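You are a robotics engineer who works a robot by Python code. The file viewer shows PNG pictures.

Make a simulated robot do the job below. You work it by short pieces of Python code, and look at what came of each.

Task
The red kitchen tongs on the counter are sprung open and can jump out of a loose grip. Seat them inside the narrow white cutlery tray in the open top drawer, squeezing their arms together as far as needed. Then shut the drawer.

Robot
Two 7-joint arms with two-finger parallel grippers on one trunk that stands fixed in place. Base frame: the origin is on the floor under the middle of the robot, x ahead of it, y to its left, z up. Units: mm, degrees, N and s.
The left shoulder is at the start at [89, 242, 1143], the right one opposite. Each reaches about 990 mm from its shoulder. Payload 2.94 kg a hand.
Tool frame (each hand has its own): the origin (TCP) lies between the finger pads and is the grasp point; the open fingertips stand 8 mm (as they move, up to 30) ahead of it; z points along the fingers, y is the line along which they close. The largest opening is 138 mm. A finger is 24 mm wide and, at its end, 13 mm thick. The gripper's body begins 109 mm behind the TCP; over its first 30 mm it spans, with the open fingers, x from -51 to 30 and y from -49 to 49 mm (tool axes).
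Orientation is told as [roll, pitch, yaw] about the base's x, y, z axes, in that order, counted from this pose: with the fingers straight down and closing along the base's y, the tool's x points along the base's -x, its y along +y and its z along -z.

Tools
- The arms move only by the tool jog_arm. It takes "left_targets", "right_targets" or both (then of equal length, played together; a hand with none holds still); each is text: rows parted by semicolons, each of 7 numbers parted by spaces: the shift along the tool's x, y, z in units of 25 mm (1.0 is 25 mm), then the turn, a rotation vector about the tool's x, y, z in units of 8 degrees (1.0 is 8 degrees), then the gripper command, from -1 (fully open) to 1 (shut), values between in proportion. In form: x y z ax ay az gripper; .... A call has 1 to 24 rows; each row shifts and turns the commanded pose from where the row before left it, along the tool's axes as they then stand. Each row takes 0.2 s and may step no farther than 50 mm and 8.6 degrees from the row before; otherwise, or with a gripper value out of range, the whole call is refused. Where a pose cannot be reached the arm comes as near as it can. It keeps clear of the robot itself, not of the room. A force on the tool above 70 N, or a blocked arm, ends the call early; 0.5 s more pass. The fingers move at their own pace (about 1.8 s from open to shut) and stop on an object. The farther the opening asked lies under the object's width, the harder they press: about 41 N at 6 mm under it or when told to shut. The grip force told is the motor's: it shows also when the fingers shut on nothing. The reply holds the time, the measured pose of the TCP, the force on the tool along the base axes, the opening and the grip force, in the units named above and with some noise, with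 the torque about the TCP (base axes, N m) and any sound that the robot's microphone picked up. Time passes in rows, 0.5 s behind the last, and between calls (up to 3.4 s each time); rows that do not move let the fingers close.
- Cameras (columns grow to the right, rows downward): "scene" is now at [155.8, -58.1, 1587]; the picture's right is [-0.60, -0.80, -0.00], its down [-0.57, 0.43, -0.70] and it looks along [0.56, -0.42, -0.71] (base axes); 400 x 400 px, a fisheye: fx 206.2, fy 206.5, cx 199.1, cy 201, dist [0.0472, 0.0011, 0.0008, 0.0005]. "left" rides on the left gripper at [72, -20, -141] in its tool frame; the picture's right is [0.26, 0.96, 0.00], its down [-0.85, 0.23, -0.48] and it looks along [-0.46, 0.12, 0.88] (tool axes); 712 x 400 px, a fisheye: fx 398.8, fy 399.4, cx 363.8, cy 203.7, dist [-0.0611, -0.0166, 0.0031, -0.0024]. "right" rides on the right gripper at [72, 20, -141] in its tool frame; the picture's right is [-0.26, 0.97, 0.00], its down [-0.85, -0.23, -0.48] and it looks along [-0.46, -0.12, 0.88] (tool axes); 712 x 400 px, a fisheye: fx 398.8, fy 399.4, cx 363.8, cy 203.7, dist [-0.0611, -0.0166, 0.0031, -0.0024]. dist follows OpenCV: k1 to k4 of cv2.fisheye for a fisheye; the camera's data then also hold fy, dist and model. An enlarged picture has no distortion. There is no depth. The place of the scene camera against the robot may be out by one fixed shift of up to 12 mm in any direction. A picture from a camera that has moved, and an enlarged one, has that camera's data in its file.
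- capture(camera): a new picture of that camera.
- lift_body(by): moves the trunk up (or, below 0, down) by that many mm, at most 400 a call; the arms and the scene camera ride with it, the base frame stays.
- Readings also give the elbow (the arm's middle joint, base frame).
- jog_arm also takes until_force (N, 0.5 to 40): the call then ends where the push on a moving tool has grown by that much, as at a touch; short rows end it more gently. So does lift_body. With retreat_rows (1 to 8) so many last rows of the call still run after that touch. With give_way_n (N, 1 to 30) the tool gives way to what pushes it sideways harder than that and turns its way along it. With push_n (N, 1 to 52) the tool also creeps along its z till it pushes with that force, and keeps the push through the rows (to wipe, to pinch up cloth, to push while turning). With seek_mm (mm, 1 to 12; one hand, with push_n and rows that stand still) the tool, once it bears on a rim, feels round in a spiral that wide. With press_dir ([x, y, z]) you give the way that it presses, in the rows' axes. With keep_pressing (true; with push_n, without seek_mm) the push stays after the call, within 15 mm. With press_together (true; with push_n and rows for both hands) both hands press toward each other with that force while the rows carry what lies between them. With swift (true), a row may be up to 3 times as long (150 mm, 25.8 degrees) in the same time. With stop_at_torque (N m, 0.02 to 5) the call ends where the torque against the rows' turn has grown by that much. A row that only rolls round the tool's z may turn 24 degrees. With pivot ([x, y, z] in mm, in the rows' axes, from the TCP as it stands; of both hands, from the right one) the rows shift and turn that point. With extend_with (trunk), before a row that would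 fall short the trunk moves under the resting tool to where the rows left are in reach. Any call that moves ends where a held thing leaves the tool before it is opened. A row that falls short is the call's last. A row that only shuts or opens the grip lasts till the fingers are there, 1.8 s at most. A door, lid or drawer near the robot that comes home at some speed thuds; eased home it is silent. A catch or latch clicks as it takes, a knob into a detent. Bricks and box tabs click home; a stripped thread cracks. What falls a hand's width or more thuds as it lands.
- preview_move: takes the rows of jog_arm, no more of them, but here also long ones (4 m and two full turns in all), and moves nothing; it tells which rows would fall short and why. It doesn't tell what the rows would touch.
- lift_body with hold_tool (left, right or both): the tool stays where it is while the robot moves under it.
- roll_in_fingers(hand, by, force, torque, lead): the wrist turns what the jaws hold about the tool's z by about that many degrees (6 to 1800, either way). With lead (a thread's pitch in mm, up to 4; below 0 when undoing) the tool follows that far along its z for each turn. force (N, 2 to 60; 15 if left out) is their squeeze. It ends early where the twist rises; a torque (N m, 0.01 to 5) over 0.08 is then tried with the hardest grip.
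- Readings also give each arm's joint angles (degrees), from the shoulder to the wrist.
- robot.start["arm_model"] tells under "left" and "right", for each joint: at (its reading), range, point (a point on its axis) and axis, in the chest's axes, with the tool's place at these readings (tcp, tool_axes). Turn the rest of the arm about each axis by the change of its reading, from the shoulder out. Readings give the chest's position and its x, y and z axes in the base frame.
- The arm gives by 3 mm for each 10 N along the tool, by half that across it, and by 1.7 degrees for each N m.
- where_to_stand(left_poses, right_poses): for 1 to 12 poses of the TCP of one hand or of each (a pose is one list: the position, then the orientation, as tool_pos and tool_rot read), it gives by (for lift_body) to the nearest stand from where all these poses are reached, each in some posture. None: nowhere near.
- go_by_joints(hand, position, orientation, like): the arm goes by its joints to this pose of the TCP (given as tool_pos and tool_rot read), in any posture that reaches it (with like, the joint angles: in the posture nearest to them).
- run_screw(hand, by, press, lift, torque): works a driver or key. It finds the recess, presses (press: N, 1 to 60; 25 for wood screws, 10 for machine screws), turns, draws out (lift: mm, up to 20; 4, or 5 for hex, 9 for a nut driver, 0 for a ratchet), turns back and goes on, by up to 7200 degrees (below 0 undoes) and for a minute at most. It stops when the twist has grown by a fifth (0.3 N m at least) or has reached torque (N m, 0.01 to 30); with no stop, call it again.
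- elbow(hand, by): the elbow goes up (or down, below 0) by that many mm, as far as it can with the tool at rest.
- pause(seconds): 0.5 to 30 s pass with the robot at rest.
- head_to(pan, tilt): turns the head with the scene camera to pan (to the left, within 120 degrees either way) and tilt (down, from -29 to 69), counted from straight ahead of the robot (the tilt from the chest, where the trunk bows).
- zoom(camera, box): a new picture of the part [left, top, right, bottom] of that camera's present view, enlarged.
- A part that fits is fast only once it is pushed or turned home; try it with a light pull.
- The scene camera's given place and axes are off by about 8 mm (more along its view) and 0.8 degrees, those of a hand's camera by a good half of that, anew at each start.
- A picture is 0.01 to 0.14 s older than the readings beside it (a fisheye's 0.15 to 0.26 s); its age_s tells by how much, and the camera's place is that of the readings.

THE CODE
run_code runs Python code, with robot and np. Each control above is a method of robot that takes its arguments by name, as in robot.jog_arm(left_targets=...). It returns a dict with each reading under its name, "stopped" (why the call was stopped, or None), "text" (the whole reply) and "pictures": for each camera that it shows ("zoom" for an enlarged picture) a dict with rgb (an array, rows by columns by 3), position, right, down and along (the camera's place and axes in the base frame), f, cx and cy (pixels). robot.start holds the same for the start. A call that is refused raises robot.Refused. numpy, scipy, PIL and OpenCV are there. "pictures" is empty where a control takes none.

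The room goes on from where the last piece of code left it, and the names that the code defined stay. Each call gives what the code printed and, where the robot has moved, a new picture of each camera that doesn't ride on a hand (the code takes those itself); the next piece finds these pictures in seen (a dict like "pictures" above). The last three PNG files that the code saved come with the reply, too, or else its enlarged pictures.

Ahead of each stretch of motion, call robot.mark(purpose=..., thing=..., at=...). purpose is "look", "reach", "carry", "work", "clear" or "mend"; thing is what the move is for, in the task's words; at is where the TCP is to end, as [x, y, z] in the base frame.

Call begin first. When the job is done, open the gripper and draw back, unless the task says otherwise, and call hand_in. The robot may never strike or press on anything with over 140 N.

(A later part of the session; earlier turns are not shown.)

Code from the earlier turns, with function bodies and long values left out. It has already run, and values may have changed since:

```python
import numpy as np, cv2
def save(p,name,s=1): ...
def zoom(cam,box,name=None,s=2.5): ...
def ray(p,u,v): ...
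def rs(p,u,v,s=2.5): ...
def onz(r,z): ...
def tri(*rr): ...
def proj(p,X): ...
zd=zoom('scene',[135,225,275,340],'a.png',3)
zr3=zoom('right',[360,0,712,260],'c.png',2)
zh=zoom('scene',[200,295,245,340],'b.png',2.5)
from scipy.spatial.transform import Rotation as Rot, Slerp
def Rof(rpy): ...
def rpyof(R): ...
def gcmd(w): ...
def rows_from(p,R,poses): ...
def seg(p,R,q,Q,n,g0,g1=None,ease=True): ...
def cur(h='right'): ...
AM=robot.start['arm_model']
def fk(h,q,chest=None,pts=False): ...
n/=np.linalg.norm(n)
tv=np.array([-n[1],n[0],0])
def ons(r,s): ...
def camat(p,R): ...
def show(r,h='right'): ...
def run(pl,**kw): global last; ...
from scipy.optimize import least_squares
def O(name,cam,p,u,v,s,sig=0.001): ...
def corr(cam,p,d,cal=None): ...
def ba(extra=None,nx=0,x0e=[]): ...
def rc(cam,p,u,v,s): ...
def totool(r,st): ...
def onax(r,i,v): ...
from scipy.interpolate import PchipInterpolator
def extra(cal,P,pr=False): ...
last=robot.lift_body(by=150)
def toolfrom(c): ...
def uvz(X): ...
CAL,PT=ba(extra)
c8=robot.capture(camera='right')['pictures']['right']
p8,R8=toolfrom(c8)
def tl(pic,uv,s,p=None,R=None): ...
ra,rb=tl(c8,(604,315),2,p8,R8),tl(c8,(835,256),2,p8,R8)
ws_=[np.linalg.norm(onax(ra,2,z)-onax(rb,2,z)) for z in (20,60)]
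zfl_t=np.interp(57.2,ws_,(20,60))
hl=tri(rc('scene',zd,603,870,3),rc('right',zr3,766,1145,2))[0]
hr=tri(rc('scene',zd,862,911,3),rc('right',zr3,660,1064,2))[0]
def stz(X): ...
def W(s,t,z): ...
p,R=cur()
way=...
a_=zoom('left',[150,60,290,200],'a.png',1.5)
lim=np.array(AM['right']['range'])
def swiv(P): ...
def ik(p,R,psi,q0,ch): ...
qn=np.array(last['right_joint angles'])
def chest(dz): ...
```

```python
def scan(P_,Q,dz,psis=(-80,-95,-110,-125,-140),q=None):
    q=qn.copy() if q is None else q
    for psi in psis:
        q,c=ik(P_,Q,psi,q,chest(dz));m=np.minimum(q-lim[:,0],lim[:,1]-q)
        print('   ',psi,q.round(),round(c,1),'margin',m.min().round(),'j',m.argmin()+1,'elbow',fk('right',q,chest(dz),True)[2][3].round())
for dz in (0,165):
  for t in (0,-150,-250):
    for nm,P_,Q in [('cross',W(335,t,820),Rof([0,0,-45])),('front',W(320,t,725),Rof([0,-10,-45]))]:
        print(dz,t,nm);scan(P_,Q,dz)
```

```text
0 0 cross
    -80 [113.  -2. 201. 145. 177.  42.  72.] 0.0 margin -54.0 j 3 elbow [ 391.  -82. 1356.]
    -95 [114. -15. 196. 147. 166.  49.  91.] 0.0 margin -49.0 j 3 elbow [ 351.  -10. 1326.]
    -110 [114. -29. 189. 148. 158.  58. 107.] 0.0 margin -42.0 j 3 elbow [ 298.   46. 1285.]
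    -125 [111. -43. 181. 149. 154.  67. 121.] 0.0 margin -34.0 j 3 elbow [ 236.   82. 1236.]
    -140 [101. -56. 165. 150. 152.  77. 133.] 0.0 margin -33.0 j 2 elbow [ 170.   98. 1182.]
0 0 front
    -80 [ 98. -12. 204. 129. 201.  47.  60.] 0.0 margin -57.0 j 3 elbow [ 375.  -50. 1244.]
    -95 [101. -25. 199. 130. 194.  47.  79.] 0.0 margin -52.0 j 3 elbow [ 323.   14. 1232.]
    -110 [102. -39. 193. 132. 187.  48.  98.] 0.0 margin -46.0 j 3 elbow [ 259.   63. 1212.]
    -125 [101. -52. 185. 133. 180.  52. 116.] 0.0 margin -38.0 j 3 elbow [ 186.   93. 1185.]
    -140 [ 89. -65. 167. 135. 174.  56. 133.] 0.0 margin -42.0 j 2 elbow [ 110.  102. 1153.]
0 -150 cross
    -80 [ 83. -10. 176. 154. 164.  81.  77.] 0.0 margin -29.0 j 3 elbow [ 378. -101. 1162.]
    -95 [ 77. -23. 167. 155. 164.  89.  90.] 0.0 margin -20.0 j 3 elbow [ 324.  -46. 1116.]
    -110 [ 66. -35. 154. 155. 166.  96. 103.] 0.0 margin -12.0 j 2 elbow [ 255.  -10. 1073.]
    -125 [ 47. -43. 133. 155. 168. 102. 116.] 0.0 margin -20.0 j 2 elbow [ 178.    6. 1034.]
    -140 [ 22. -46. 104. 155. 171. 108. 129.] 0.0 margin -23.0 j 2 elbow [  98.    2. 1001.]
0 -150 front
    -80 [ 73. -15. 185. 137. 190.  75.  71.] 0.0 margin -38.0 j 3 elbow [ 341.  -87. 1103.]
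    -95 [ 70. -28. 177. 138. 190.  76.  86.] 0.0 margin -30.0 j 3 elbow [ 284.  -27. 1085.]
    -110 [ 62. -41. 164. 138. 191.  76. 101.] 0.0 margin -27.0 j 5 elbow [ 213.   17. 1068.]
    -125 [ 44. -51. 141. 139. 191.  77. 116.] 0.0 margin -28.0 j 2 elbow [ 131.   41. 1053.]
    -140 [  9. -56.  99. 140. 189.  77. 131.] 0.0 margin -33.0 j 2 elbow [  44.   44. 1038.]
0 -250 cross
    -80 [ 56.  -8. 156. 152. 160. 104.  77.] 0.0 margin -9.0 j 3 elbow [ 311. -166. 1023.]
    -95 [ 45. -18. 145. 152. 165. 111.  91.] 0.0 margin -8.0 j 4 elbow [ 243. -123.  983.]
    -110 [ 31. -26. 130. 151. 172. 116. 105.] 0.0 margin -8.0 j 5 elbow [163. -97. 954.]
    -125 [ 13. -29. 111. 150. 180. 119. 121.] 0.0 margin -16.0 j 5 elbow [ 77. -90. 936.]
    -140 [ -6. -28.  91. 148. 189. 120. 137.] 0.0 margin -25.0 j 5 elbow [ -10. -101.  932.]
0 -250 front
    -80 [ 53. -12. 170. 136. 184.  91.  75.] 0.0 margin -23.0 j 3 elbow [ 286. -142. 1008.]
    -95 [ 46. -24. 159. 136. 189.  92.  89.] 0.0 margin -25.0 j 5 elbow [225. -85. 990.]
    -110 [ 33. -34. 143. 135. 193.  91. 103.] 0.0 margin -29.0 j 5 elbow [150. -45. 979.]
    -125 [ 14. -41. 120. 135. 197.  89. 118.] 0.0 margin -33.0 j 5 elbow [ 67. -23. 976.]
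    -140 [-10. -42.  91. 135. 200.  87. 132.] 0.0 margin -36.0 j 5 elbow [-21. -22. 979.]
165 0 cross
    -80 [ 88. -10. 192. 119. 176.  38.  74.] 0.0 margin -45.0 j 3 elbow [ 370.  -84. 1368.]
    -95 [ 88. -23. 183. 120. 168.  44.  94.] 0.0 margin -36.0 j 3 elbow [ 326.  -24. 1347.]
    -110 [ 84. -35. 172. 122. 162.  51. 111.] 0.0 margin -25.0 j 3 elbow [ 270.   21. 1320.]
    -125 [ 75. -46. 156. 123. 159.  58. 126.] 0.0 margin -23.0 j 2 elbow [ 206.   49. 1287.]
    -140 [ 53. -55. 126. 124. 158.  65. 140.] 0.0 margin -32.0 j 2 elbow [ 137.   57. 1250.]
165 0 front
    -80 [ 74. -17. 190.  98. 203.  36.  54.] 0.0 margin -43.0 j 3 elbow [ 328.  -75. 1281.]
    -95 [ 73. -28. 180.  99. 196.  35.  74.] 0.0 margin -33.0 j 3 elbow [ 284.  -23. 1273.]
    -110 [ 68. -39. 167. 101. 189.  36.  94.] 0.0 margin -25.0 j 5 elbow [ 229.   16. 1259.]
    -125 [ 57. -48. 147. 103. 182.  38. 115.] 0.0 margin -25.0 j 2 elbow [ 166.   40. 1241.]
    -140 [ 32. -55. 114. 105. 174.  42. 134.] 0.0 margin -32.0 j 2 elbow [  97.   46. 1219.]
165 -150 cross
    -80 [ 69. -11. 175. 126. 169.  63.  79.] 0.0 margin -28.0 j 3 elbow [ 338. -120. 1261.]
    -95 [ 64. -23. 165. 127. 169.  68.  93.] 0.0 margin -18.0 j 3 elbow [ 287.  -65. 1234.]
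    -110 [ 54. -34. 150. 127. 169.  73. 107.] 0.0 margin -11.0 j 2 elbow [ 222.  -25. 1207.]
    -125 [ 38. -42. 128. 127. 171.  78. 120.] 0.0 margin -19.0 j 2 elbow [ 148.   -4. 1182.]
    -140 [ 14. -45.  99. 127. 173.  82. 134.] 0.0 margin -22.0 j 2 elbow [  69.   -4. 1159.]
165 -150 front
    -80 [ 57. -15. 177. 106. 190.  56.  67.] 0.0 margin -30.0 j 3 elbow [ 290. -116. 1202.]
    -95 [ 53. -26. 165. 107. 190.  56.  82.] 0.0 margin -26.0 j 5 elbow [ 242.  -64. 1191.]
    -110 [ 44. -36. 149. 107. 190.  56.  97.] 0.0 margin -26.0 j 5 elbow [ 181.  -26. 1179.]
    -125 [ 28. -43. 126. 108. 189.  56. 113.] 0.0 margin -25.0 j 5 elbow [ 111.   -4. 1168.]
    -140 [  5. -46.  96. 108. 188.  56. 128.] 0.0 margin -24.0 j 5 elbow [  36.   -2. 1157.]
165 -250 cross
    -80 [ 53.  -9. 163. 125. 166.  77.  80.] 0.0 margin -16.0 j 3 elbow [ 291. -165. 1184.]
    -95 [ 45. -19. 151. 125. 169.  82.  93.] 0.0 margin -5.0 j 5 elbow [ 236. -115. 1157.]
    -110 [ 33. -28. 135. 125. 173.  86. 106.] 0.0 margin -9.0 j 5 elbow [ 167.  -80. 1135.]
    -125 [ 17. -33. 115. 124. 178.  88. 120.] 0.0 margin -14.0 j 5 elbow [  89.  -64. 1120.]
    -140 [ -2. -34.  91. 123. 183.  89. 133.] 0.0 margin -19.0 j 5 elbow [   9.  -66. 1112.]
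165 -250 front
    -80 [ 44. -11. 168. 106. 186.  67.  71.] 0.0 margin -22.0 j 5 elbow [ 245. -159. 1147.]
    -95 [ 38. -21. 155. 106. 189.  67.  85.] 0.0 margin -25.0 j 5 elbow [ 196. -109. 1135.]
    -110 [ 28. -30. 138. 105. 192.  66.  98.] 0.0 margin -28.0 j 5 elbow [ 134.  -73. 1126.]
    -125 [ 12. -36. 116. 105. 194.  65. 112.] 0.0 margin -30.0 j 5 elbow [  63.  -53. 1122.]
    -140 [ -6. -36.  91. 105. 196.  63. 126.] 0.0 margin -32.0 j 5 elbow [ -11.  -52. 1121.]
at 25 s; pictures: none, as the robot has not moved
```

```python
def Rdir(ds,dt,yaw=-45):
    d=ds*n+dt*tv+np.array([0,0,-np.sqrt(1-ds*ds-dt*dt)])
    a=np.cross([0,0,-1],d);s=np.linalg.norm(a)
    return (Rot.from_rotvec(a/s*np.arcsin(min(1,s))).as_matrix() if s>1e-9 else np.eye(3))@Rof([0,0,yaw])
def best(P_,Q,dz=0):
    q=qn.copy();o=[]
    for psi in (-70,-85,-95,-105,-120):
        q,c=ik(P_,Q,psi,q,chest(dz));m=np.minimum(q-lim[:,0],lim[:,1]-q)[:6]
        if c<1:o.append((m.min().round(),psi,q.round(),fk('right',q,chest(dz),True)[2][[3,5]].round().tolist()))
    return max(o,key=lambda x:x[0]) if o else None
for t in (-50,-150,-250):
  for ds in (0,.25):
    for dt in (.4,.7,.9):
        print(t,ds,dt,best(W(325,t,735),Rdir(ds,dt)))
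```

```text
-50 0 0.4 (np.float64(-12.0), -105, array([ 63., -32., 159., 137., 176., 103., 100.]), [[256.0, -22.0, 1061.0], [123.0, -337.0, 971.0]])
-50 0 0.7 (np.float64(-11.0), -95, array([ 49., -21., 155., 127., 173., 126.,  92.]), [[250.0, -99.0, 999.0], [69.0, -392.0, 919.0]])
-50 0 0.9 (np.float64(-20.0), -70, array([ 48.,   0., 167., 117., 141., 135.,  64.]), [[288.0, -225.0, 991.0], [33.0, -429.0, 847.0]])
-50 0.25 0.4 (np.float64(-32.0), -95, array([ 68., -29., 177., 134., 196.,  98.,  87.]), [[274.0, -24.0, 1077.0], [78.0, -292.0, 962.0]])
-50 0.25 0.7 (np.float64(-23.0), -85, array([ 52., -18., 170., 125., 187., 125.,  80.]), [[264.0, -109.0, 1005.0], [23.0, -347.0, 907.0]])
-50 0.25 0.9 (np.float64(-26.0), -70, array([ 44.,  -3., 173., 112., 161., 141.,  61.]), [[259.0, -207.0, 971.0], [-13.0, -383.0, 827.0]])
-150 0 0.4 (np.float64(-8.0), -95, array([ 46., -20., 152., 135., 172., 116.,  91.]), [[241.0, -109.0, 988.0], [53.0, -408.0, 971.0]])
-150 0 0.7 (np.float64(-14.0), -70, array([ 45.,   2., 161., 126., 145., 129.,  65.]), [[275.0, -247.0, 980.0], [-1.0, -463.0, 919.0]])
-150 0 0.9 (np.float64(-28.0), -70, array([ 36.,   6., 159., 110., 136., 143.,  61.]), [[225.0, -280.0, 949.0], [-38.0, -500.0, 847.0]])
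-150 0.25 0.4 (np.float64(-25.0), -85, array([ 49., -17., 168., 133., 189., 114.,  81.]), [[258.0, -118.0, 996.0], [7.0, -363.0, 962.0]])
-150 0.25 0.7 (np.float64(-21.0), -85, array([ 35., -12., 159., 119., 185., 135.,  83.]), [[201.0, -170.0, 944.0], [-47.0, -418.0, 907.0]])
-150 0.25 0.9 (np.float64(-32.0), -85, array([ 26.,  -7., 155., 101., 183., 147.,  83.]), [[154.0, -210.0, 919.0], [-83.0, -454.0, 827.0]])
-250 0 0.4 (np.float64(-9.0), -85, array([ 35.,  -6., 149., 129., 163., 124.,  82.]), [[211.0, -209.0, 942.0], [-18.0, -479.0, 971.0]])
-250 0 0.7 (np.float64(-21.0), -70, array([ 32.,   9., 154., 116., 141., 136.,  64.]), [[204.0, -308.0, 942.0], [-72.0, -534.0, 919.0]])
-250 0 0.9 (np.float64(-32.0), -70, array([ 23.,  13., 154.,  99., 133., 147.,  62.]), [[152.0, -339.0, 928.0], [-108.0, -571.0, 847.0]])
-250 0.25 0.4 (np.float64(-19.0), -70, array([ 39.,   1., 166., 129., 172., 123.,  67.]), [[237.0, -246.0, 954.0], [-63.0, -434.0, 962.0]])
-250 0.25 0.7 (np.float64(-25.0), -70, array([ 28.,   6., 162., 114., 161., 140.,  65.]), [[176.0, -291.0, 928.0], [-118.0, -489.0, 907.0]])
-250 0.25 0.9 (np.float64(-34.0), -85, array([ 13.,   2., 149.,  89., 182., 149.,  85.]), [[83.0, -275.0, 903.0], [-154.0, -525.0, 827.0]])
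at 25 s; pictures: none, as the robot has not moved
```

```python
from scipy.interpolate import CubicSpline
def curve(pts,N,e=0.6):
    pts=np.array(pts,float);d=np.r_[0,np.cumsum(np.linalg.norm(np.diff(pts,axis=0),axis=1))]
    f=PchipInterpolator(d/d[-1],pts);u=np.arange(1,N+1)/N;s=(1-e)*u+e*(3*u*u-2*u**3)
    return f(s),s
p,R=cur()
pts,s_=curve([p,p+[0,0,70],[408,-392,840],[335,-520,965],[190,-660,1060]],17,0.75)
plR=[(q,R,gcmd(43)) for q in pts];print(np.linalg.norm(np.diff(np.vstack([p,pts]),axis=0),axis=1))
print(robot.preview_move(right_targets=rows_from(p,R,plR))['text'])
def ikL(p,R,psi,q0,ch):
    def f(q):
        pp,RR,P=fk('left',q,ch,True)
        return np.r_[pp-p,Rot.from_matrix(RR.T@R).as_rotvec(degrees=True)*5,((swiv(P)-psi+180)%360-180)*3]
    s=least_squares(f,q0,max_nfev=40);return s.x,s.cost
qL=np.array(robot.start['left_joint angles']);print(swiv(fk('left',qL,robot.start,True)[2]))
for s0,ds,dt in [(300,.3,-.5),(300,.5,-.5),(500,.55,-.45),(675,.6,-.4),(675,.7,-.3)]:
    q=qL.copy();print(s0,ds,dt)
    for psi in (100,120,140,160):
        q,c=ikL(W(s0,35,715),Rdir(ds,dt),psi,q,robot.start);m=np.minimum(q-lim[:,0],lim[:,1]-q)
        print('   ',psi,q.round(),round(c,1),m.min().round(),fk('left',q,robot.start,True)[2][[3,5]].round().tolist())
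```

```text
[13.25 21.43 28.47 35.37 41.45 40.41 40.06 49.2  53.83 50.16 44.3  42.61
 39.62 35.23 29.45 22.31 13.85]
every row is in reach
109.7559735824173
300 0.3 -0.5
    100 [ 69.  35. -60. 159.  76. -81.  91.] 28930.2 -15.0 [[421.0, 361.0, 1006.0], [274.0, 60.0, 1134.0]]
    120 [ 69.  35. -60. 159.  76. -81.  91.] 28930.2 -15.0 [[421.0, 361.0, 1006.0], [274.0, 60.0, 1134.0]]
    140 [ 69.  35. -60. 159.  76. -81.  91.] 28930.1 -15.0 [[421.0, 361.0, 1006.0], [274.0, 60.0, 1134.0]]
    160 [ 69.  35. -60. 159.  76. -81.  91.] 28930.0 -15.0 [[421.0, 361.0, 1006.0], [274.0, 60.0, 1134.0]]
300 0.5 -0.5
    100 [ 61.  25. -54. 151.  71. -87.  70.] 27656.4 -7.0 [[402.0, 317.0, 942.0], [303.0, 30.0, 1132.0]]
    120 [ 61.  25. -54. 151.  71. -87.  70.] 27656.4 -7.0 [[402.0, 317.0, 942.0], [303.0, 30.0, 1132.0]]
    140 [ 61.  25. -54. 151.  71. -87.  70.] 27656.3 -7.0 [[402.0, 317.0, 942.0], [303.0, 30.0, 1132.0]]
    160 [-21. -15. -56. 128.   5. -92.  -7.] 0.0 8.0 [[-78.0, 123.0, 799.0], [237.0, -5.0, 897.0]]
500 0.55 -0.45
    100 [ 71.  15. -55. 121.  67. -80.  59.] 29067.4 23.0 [[428.0, 237.0, 977.0], [420.0, -85.0, 1134.0]]
    120 [ 71.  15. -55. 121.  67. -80.  59.] 29067.6 23.0 [[428.0, 237.0, 977.0], [420.0, -85.0, 1134.0]]
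    140 [ 71.  15. -55. 121.  67. -80.  59.] 29072.5 23.0 [[428.0, 237.0, 977.0], [420.0, -85.0, 1134.0]]
    160 [ 71.  15. -55. 121.  67. -80.  59.] 29067.3 23.0 [[428.0, 237.0, 977.0], [420.0, -85.0, 1134.0]]
675 0.6 -0.4
    100 [100. -59. 104.  42. -40. -46. -35.] 0.0 -36.0 [[196.0, -103.0, 1039.0], [467.0, -269.0, 893.0]]
    120 [ 70. -59.  55.  44. -27. -51. -26.] 0.0 -36.0 [[182.0, -92.0, 996.0], [467.0, -269.0, 893.0]]
    140 [ 51. -54.  17.  46. -13. -55. -16.] 0.0 -31.0 [[182.0, -72.0, 955.0], [467.0, -269.0, 893.0]]
    160 [ 44. -46.  -8.  49.  -0. -57.  -6.] 0.0 -23.0 [[194.0, -47.0, 921.0], [467.0, -269.0, 893.0]]
675 0.7 -0.3
    100 [111. -64. 120.  48. -40. -36. -44.] 0.0 -41.0 [[165.0, -114.0, 1047.0], [431.0, -269.0, 882.0]]
    120 [ 63. -65.  54.  50. -32. -42. -32.] 0.0 -42.0 [[147.0, -100.0, 998.0], [431.0, -269.0, 882.0]]
    140 [ 37. -58.   9.  51. -21. -46. -20.] 0.0 -35.0 [[144.0, -78.0, 950.0], [431.0, -269.0, 882.0]]
    160 [ 33. -49. -14.  52. -11. -49.  -8.] 0.0 -26.0 [[155.0, -51.0, 911.0], [431.0, -269.0, 882.0]]
at 25 s; pictures: scene
```

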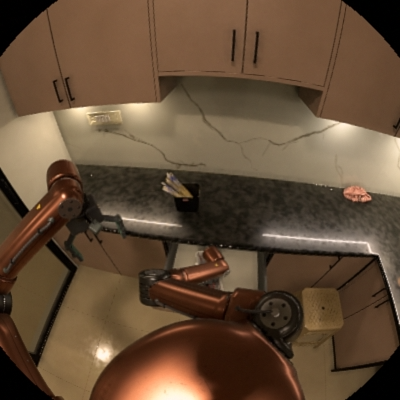

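```python
def ikb(h,p,R,q0,ch):
    def f(q):
        pp,RR=fk(h,q,ch);m=np.minimum(q-lim[:,0],lim[:,1]-q)
        return np.r_[pp-p,Rot.from_matrix(RR.T@R).as_rotvec(degrees=True)*5,0.05*np.maximum(0,25-m),0.005*(q-q0)]
    s=least_squares(f,np.clip(q0,lim[:,0]+.1,lim[:,1]-.1),bounds=(lim[:,0],lim[:,1]),max_nfev=80);return s.x,np.linalg.norm(s.fun[:6])
for t in (40,150):
  q=qL.copy()
  for s0,z,ds,dt in [(300,900,.15,-.3),(300,715,.3,-.5),(300,715,.5,-.5),(500,715,.55,-.5),(675,715,.5,-.5),(675,715,.5,-.65),(675,715,.6,-.5),(675,715,.6,-.6),(675,715,.7,-.5)]:
    q,c=ikb('left',W(s0,t,z),Rdir(ds,dt),q,robot.start);m=np.minimum(q-lim[:,0],lim[:,1]-q)
    print(t,s0,z,ds,dt,q.round(),round(c,1),m.min().round(),fk('left',q,robot.start,True)[2][[3,5]].round().tolist())
```

```text
40 300 900 0.15 -0.3 [ 81.  11. -66. 136.  74. -91.  91.] 0.0 8.0 [[445.0, 190.0, 1029.0], [268.0, -101.0, 1142.0]]
40 300 715 0.3 -0.5 [ 53.  21. -89. 130.  36. -65.  73.] 0.0 14.0 [[356.0, 307.0, 878.0], [277.0, -37.0, 924.0]]
40 300 715 0.5 -0.5 [  66.   24. -110.  130.    4.  -49.  103.] 0.0 14.0 [[406.0, 308.0, 945.0], [240.0, -1.0, 897.0]]
40 500 715 0.55 -0.5 [  78.   11. -103.  100.   21.  -29.   99.] 0.0 34.0 [[433.0, 201.0, 993.0], [373.0, -133.0, 887.0]]
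40 675 715 0.5 -0.5 [ 85. -11. -89.  55.  84. -28.  37.] 0.0 12.0 [[388.0, 53.0, 1012.0], [507.0, -265.0, 897.0]]
40 675 715 0.5 -0.65 [ 80. -11. -80.  49. 107. -28.   8.] 0.0 12.0 [[383.0, 61.0, 990.0], [534.0, -238.0, 862.0]]
40 675 715 0.6 -0.5 [ 79.  -8. -91.  61.  62. -20.  53.] 0.0 15.0 [[391.0, 80.0, 985.0], [488.0, -247.0, 876.0]]
40 675 715 0.6 -0.6 [ 79.  -8. -90.  60.  85. -14.  31.] 0.0 15.0 [[393.0, 85.0, 983.0], [507.0, -229.0, 851.0]]
40 675 715 0.7 -0.5 [ 69.  -7. -88.  62.  36. -15.  64.] 0.0 16.0 [[372.0, 102.0, 934.0], [470.0, -229.0, 846.0]]
150 300 900 0.15 -0.3 [ 75.  27. -59. 140.  80. -91.  77.] 0.0 4.0 [[442.0, 302.0, 1023.0], [346.0, -23.0, 1142.0]]
150 300 715 0.3 -0.5 [ 38.  30. -67. 132.  48. -73.  48.] 0.0 12.0 [[286.0, 382.0, 843.0], [354.0, 41.0, 924.0]]
150 300 715 0.5 -0.5 [ 13.  21. -54. 135.  34. -77.  26.] 0.0 9.0 [[132.0, 352.0, 767.0], [318.0, 77.0, 897.0]]
150 500 715 0.55 -0.5 [ 33.   3. -50. 103.  40. -68.  22.] 0.0 26.0 [[250.0, 225.0, 792.0], [451.0, -55.0, 887.0]]
150 675 715 0.5 -0.5 [ 76.  -3. -73.  56.  83. -39.  19.] 0.0 20.0 [[404.0, 112.0, 980.0], [584.0, -187.0, 897.0]]
150 675 715 0.5 -0.65 [ 77.  -4. -71.  46. 112. -38.  -7.] 0.0 19.0 [[403.0, 105.0, 985.0], [611.0, -160.0, 862.0]]
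150 675 715 0.6 -0.5 [ 77.   1. -83.  64.  79. -25.  28.] 0.0 24.0 [[414.0, 139.0, 981.0], [566.0, -169.0, 876.0]]
150 675 715 0.6 -0.6 [ 73.   0. -75.  58.  99. -26.   4.] 0.0 23.0 [[406.0, 139.0, 965.0], [584.0, -151.0, 851.0]]
150 675 715 0.7 -0.5 [ 66.   1. -75.  67.  62. -22.  28.] 0.0 24.0 [[386.0, 160.0, 923.0], [548.0, -151.0, 846.0]]
at 25 s; pictures: none, as the robot has not moved
```

```python
p,R=cur()
pts,s_=curve([p,p+[0,0,70],[408,-392,840],[335,-520,965],[190,-660,1060]],20,0.75)
plR=[(q,R,gcmd(43 if q[2]<720 else 100)) for q in pts]
robot.mark(purpose='clear',thing='red kitchen tongs',at=[190,-660,1060])
run(plR)
s10=robot.capture(camera='scene')['pictures']['scene'];u,v=proj(s10,[447,-397,650])
k1=zoom('scene',[int(u-29),int(v-29),int(u+29),int(v+29)],'a.png',2.5)
k2=zoom('left',[110,0,190,80],'b.png',1.5)
c10=robot.capture(camera='right')['pictures']['right'];save(c10,'c.png',2)
```

```text
stopped None t 29.2
{'right_tool_pos': [187.4, -658.9, 1061.6], 'right_tool_rot': [-0.1, 0.1, -27.8], 'right_wrist_force': [-0.5, 0.6, 0.6], 'right_ft_torque': [0.0, 0.01, 0.01], 'right_grip_width': 99.7, 'right_grip_force': 0.1, 'right_joint angles': [91.8, 34.1, 105.0, 127.5, 85.3, 88.2, 64.7], 'right_elbow': [404.6, -374.9, 1326.6], "right joints allow a turn about the tool's z of": [100.0, -240.0], 'chest position': [13.3, -1.2, 1274.3]}
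at 29 s; pictures: scene, a.png, b.png, c.png
```

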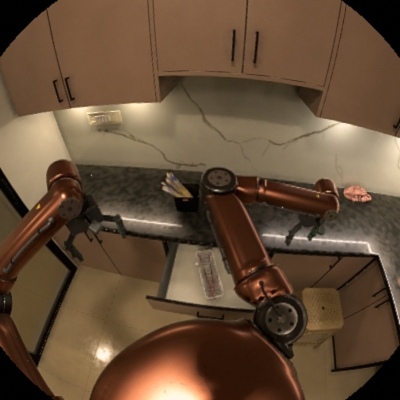

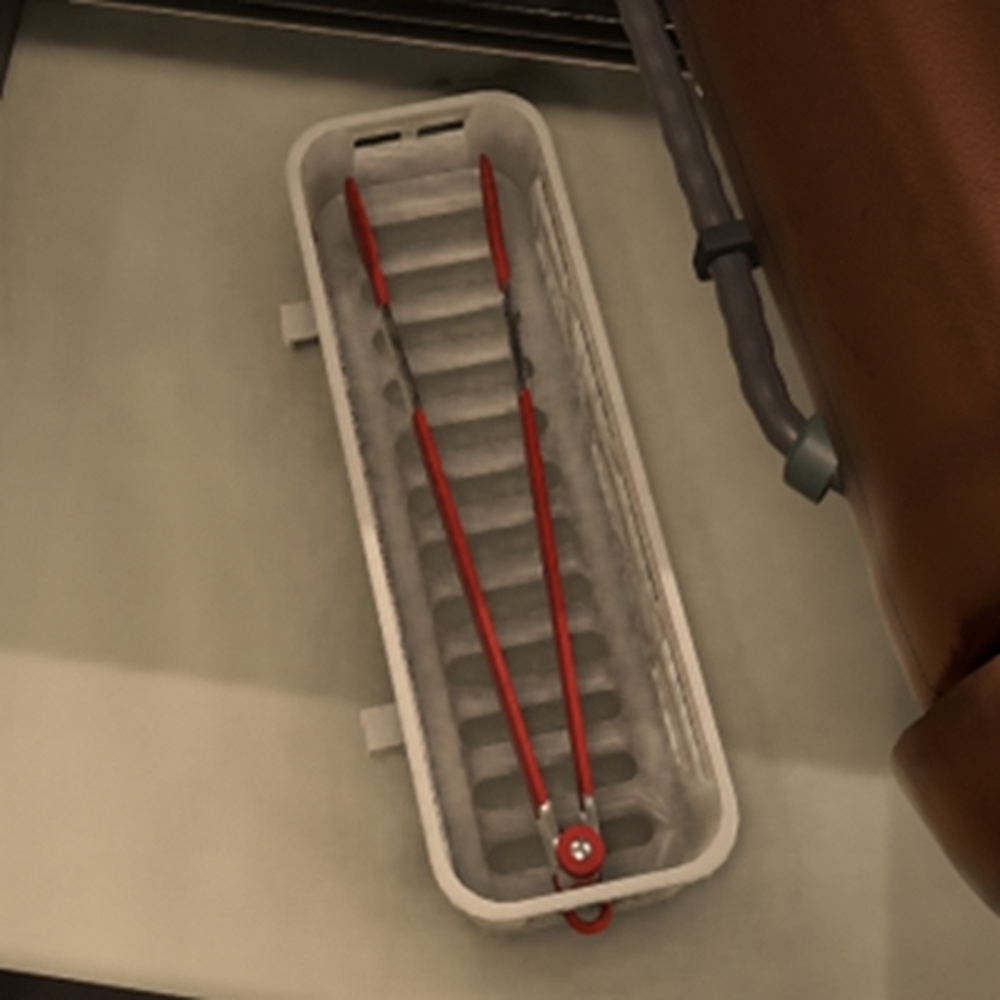

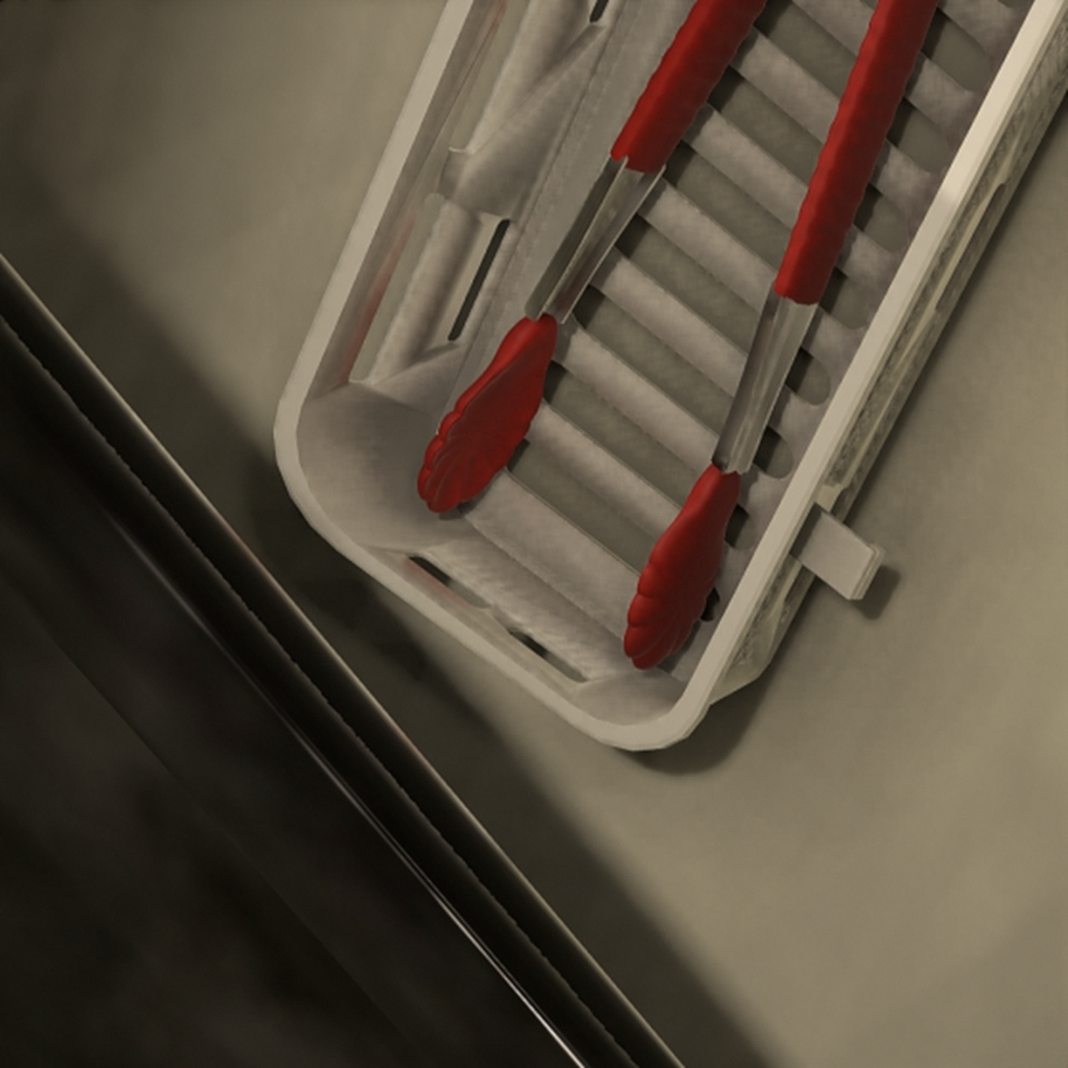

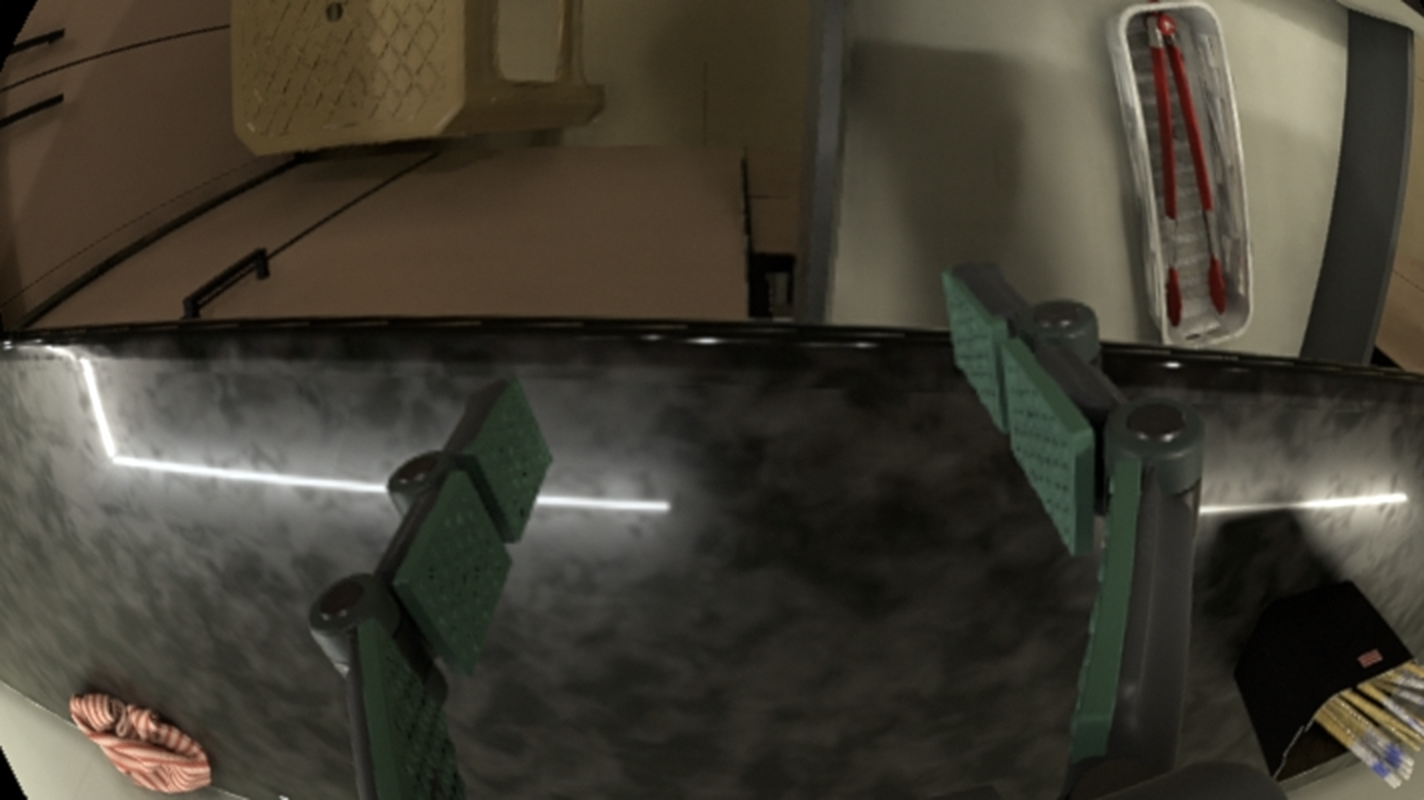

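```python
k3=zoom('right',[550,0,610,60],'a.png',1.5)
u,v=proj(s10,[325,-335,650])
k4=zoom('scene',[int(u-16),int(v-16),int(u+16),int(v+16)],'b.png',2.5)
k5=zoom('right',[555,95,640,180],'c.png',1.5)
```

```text
at 29 s; pictures: a.png, b.png, c.png
```

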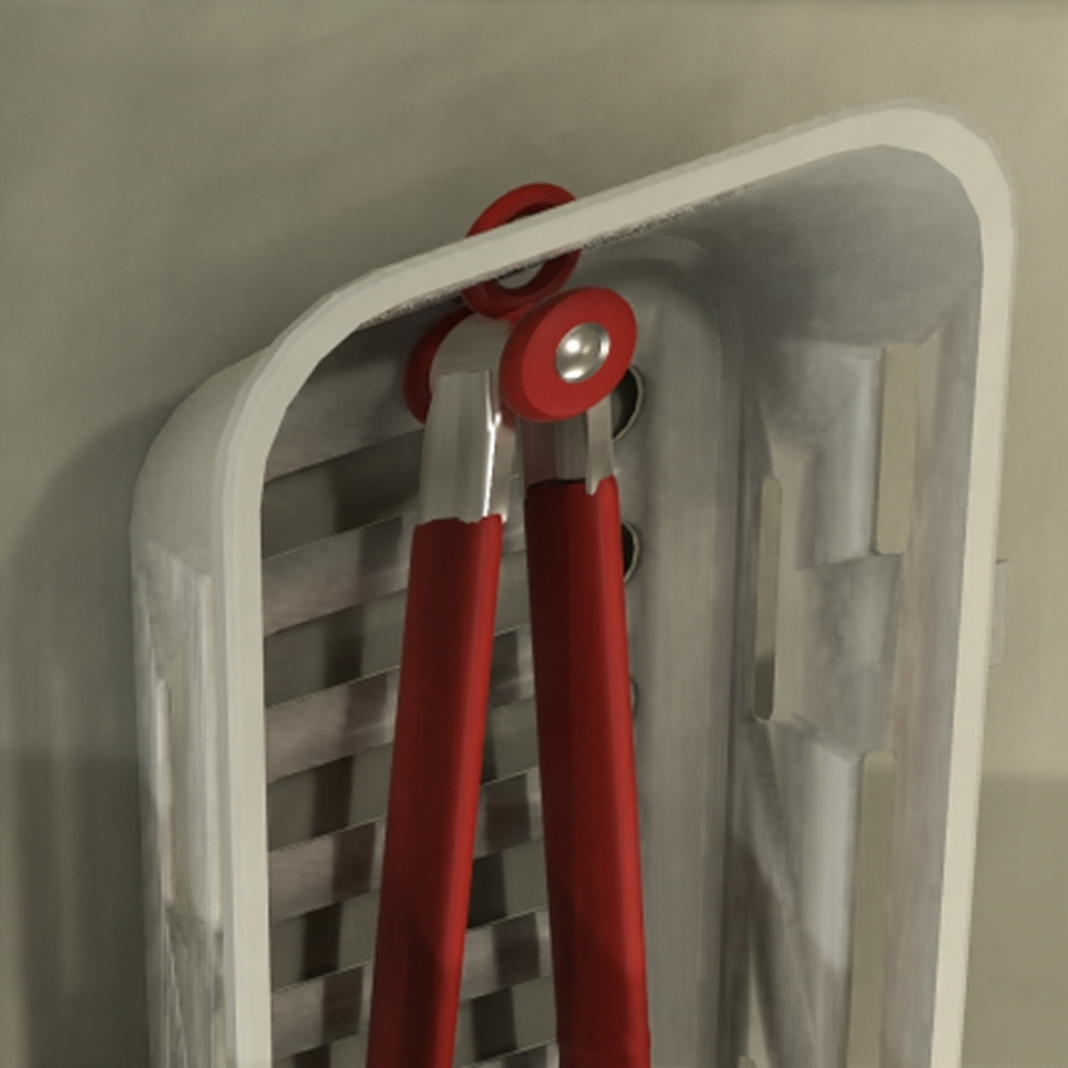

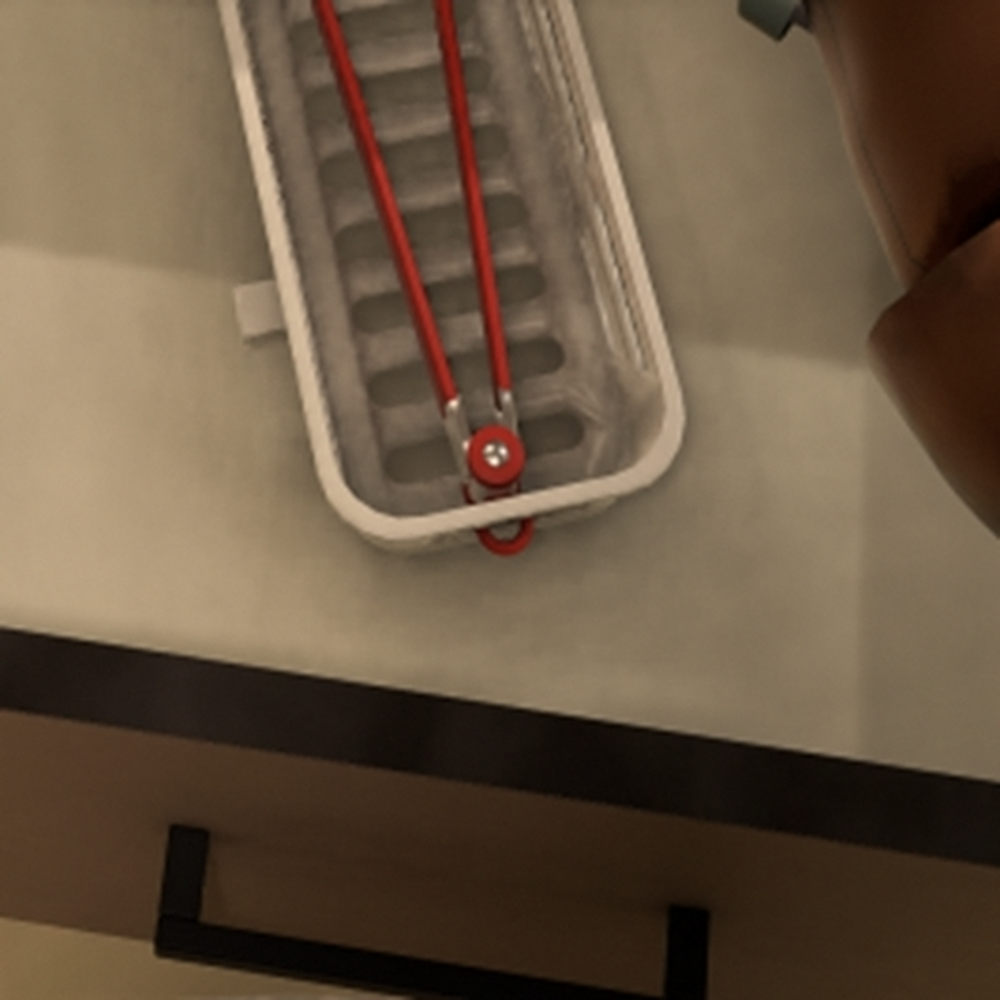

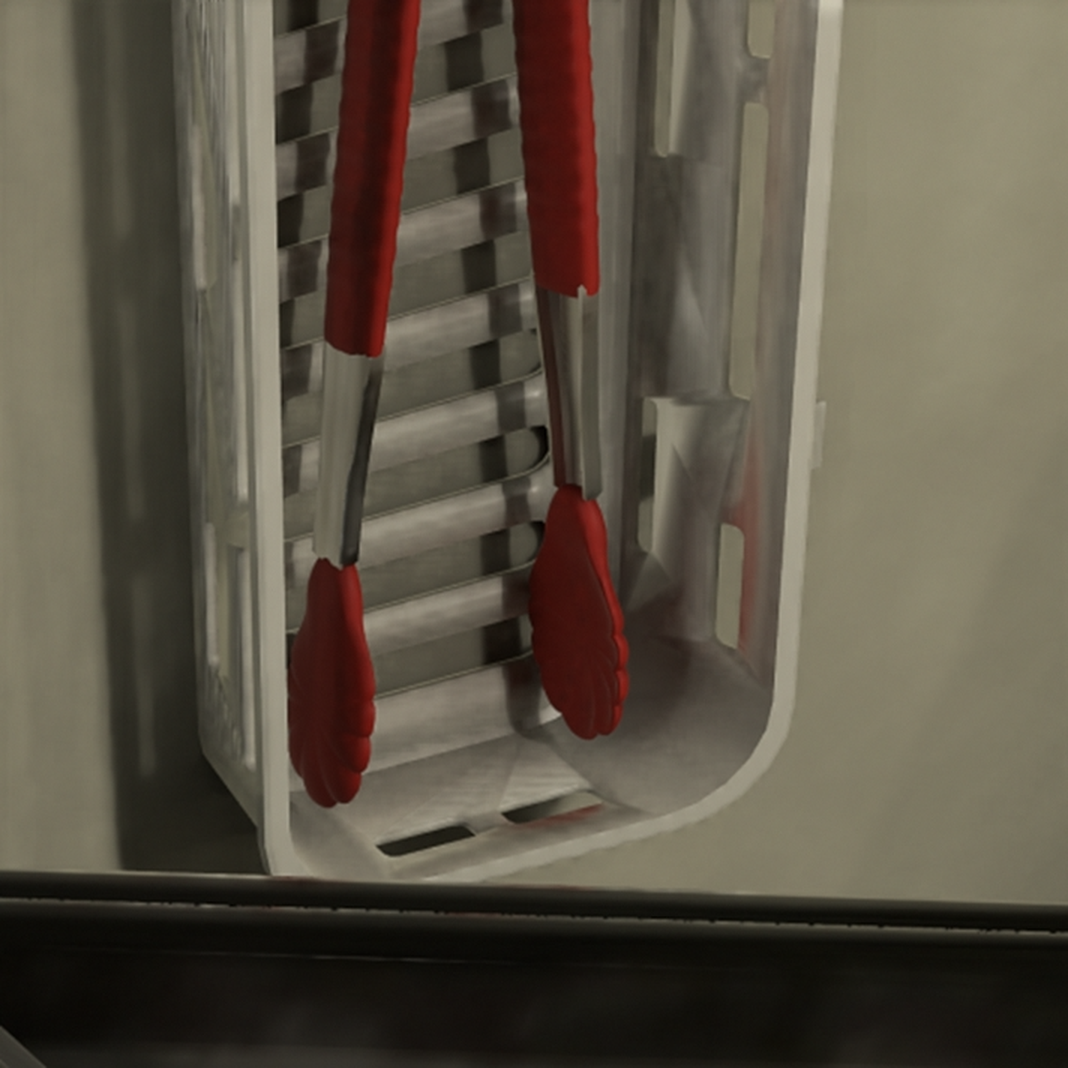

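```python
rv=tri(rc('scene',k4,496,453,2.5),rc('right',k3,583,353,1.5));print('rivet',rv)
print('Lsf',tri(rc('scene',k1,419,409,2.5),rc('right',k5,592,293,1.5)),'Rsf',tri(rc('scene',k1,525,391,2.5),rc('right',k5,376,354,1.5)))
print('slot',tri(rc('scene',k1,409,134,2.5),rc('right',k5,488,823,1.5)),PT['slot'])
if rv[0][2]<662:
    p,R=cur('left')
    robot.mark(purpose='reach',thing='drawer',at=(p+[0,0,-150]).tolist())
    last=robot.lift_body(by=-150);print(last['text'])
    cl11=robot.capture(camera='left')['pictures']['left'];save(cl11,'a.png',2)
    c11=robot.capture(camera='right')['pictures']['right'];save(c11,'b.png',2)
```

```text
rivet (array([ 331.5, -342.7,  652. ]), [0.1, 0.1])
Lsf (array([ 485.8, -395.6,  644.8]), [0.3, 0.3]) Rsf (array([ 468.4, -431.4,  644.1]), [0.6, 0.6])
slot (array([ 575.3, -460.3,  648.7]), [0.4, 0.4]) [ 562.2  -460.31  654.85]
t: 31.7
left_tool_pos: [510.1, -8.8, 1075.3]
left_tool_rot: [-0.1, 0.0, 0.0]
left_wrist_force: [-0.1, -0.2, 0.0]
left_ft_torque: [0.02, -0.01, 0.01]
left_grip_width: 138.2
left_grip_force: 0.0
left_joint angles: [98.7, 37.3, -49.8, 109.1, 105.4, -110.5, 96.6]
left_elbow: [451.4, 322.7, 1201.0]
right_tool_pos: [188.7, -658.9, 910.9]
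right_tool_rot: [-0.2, 0.2, -27.8]
right_wrist_force: [-0.4, 0.1, 0.0]
right_ft_torque: [0.03, 0.02, -0.01]
right_grip_width: 99.7
right_grip_force: 0.0
right_joint angles: [93.9, 38.3, 104.3, 129.0, 85.9, 90.0, 59.7]
right_elbow: [430.1, -395.0, 1164.6]
trunk travel left (down, up): [-296.0, 438.0]
chest position: [44.5, -1.1, 1125.9]
chest axes: [[0.9923, 0.0, -0.1241], [0.0, 1.0, 0.0002], [0.1241, -0.0002, 0.9923]]
head pan, tilt: [-36.6, 45.5]
at 32 s; pictures: scene, a.png, b.png
```

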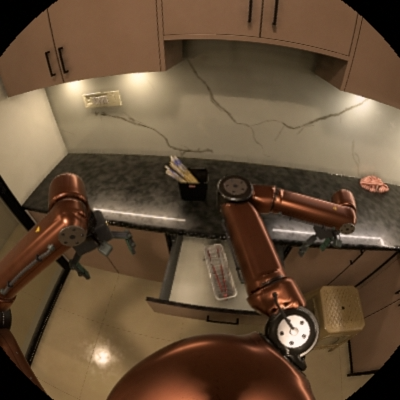

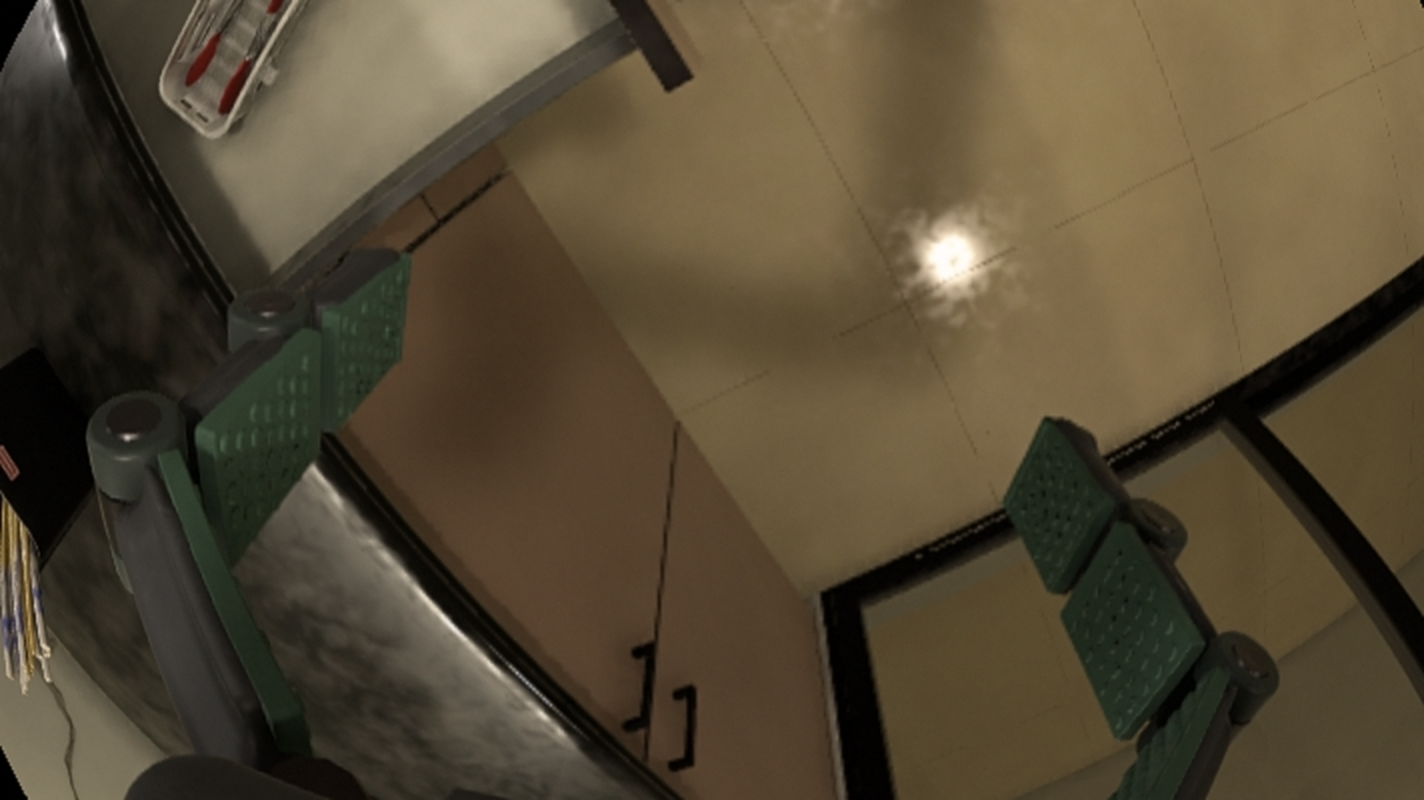

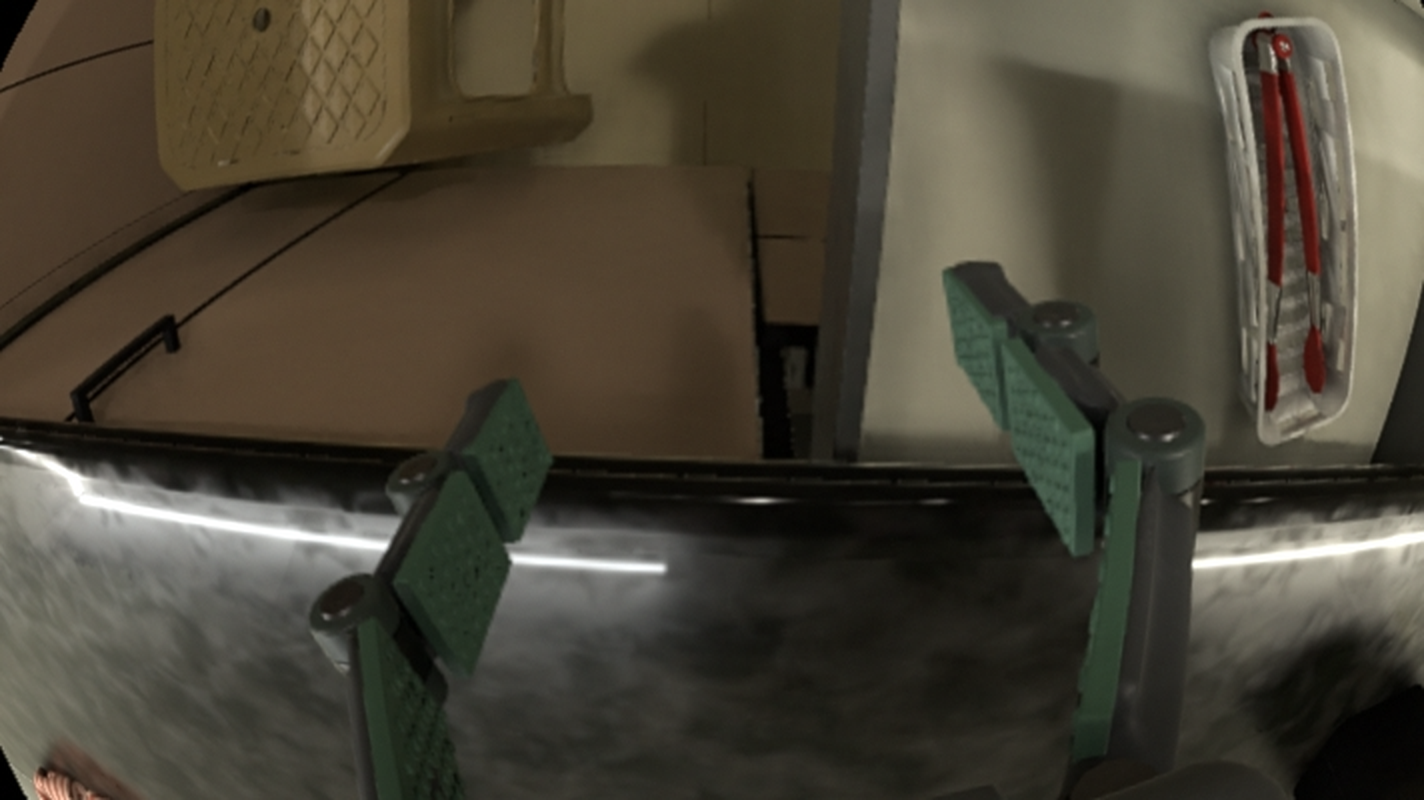

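```python
X=tri(rc('right',c11,750,168,2),rc('right',zr3,146,1133,2),rc('right',c10,743,148,2));print(stz(X[0]),X[1])
for z in (572,577):print([stz(onz(rc(*a),z)) for a in [('left',a_,548,503,1.5),('left',a_,484,420,1.5),('right',c11,790,323,2),('right',c10,775,253,2)]])
print('front bottom',stz(ons(rc('scene',zd,191,793,3),364)))
print('front now',stz(onz(rc('left',cl11,692,77,2),772.5)))
def Rpush(ds,dt):
    d=ds*n+dt*tv+np.array([0,0,-np.sqrt(1-ds*ds-dt*dt)]);x=-(n-(n@d)*d);x/=np.linalg.norm(x)
    return np.array([x,np.cross(d,x),d]).T
Rp=Rpush(.68,-.48);print(rpyof(Rp));tipoff=Rp@np.array([-12,0,30]);print('tip offset',stz(tipoff),'body',stz(Rp@np.array([-51,0,-109])-tipoff))
S0=W(345,100,690)-tipoff
p,R=cur('left')
pts,s_=curve([p,W(315,290,920),W(295,185,775),S0],17,0.7)
sl=Slerp([0,1],Rot.from_matrix([R,Rp]))
plA=[(q,sl(min(1,s/0.97)).as_matrix(),min(1,-1+2*(i+1)/10)) for i,(q,s) in enumerate(zip(pts,s_))]
print(np.linalg.norm(np.diff(np.vstack([p,pts]),axis=0),axis=1).max(),np.degrees(Rot.from_matrix(R.T@Rp).magnitude())*np.diff(s_).max()/.97)
ext=[(S0+n*d,Rp,1) for d in (100,200,300,385,395)]+[(S0+n*270+[0,0,60],Rp,1)]
print(robot.preview_move(left_targets=rows_from(p,R,plA+ext))['text'])
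q=np.array(last['left_joint angles'])
for P_,Q,g in (plA+ext)[1::2]:
    q,c=ikb('left',P_,Q,q,last);print(stz(P_).round(),q.round(),round(c,1),fk('left',q,last,True)[2][[3,5]].round().tolist())
```

```text
[ 700.01 -324.07  142.  ] [3.9, 3.9, 1.9]
[array([720.33, 308.75, 572.  ]), array([720.27, 275.96, 572.  ]), array([ 715.92, -299.73,  572.  ]), array([ 714.96, -301.88,  572.  ])]
[array([717.89, 308.64, 577.  ]), array([717.83, 276.06, 577.  ]), array([ 713.89, -300.13,  577.  ]), array([ 713.42, -302.18,  577.  ])]
front bottom [364.   311.5  585.12]
front now [365.54 308.23 772.5 ]
[-49.75 -30.93 -13.49]
tip offset [ 29.2   -9.06 -10.46] body [-65.92  84.08  97.09]
37.530608963449396 5.101015725383086
every row is in reach
[ 359.  343. 1049.] [108.  47. -66. 116. 110. -91.  93.] 0.0 [[424.0, 357.0, 1268.0], [490.0, 6.0, 1305.0]]
[ 344.  326. 1004.] [ 99.  49. -63. 127. 101. -85.  96.] 0.0 [[426.0, 387.0, 1220.0], [458.0, 31.0, 1258.0]]
[325. 303. 949.] [ 78.  45. -53. 138.  83. -90.  98.] 0.0 [[423.0, 405.0, 1091.0], [417.0, 61.0, 1193.0]]
[306. 273. 888.] [  43.   20.  -37.  144.   55. -115.   79.] 4.4 [[323.0, 321.0, 851.0], [379.0, 87.0, 1117.0]]
[296. 229. 828.] [  17.    1.  -38.  144.   26. -115.   46.] 5.3 [[151.0, 227.0, 757.0], [335.0, 97.0, 1033.0]]
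[295. 185. 775.] [  5.   8. -46. 143.  23. -93.  38.] 0.0 [[73.0, 278.0, 749.0], [298.0, 100.0, 958.0]]
[302. 147. 735.] [ -9.   1. -44. 137.  22. -83.  18.] 0.0 [[-17.0, 233.0, 757.0], [278.0, 89.0, 894.0]]
[312. 118. 708.] [-12.   1. -46. 131.  25. -73.  10.] 0.0 [[-38.0, 234.0, 762.0], [267.0, 74.0, 850.0]]
[416. 109. 700.] [  7.   2. -51. 116.  25. -64.  25.] 0.0 [[86.0, 232.0, 749.0], [335.0, -5.0, 843.0]]
[616. 109. 700.] [ 50.  -0. -66.  79.  40. -37.  49.] 0.0 [[324.0, 177.0, 851.0], [477.0, -145.0, 843.0]]
[711. 109. 700.] [ 76.  -9. -87.  51.  79. -15.  44.] 0.0 [[383.0, 81.0, 972.0], [544.0, -212.0, 843.0]]
at 32 s; pictures: scene
```

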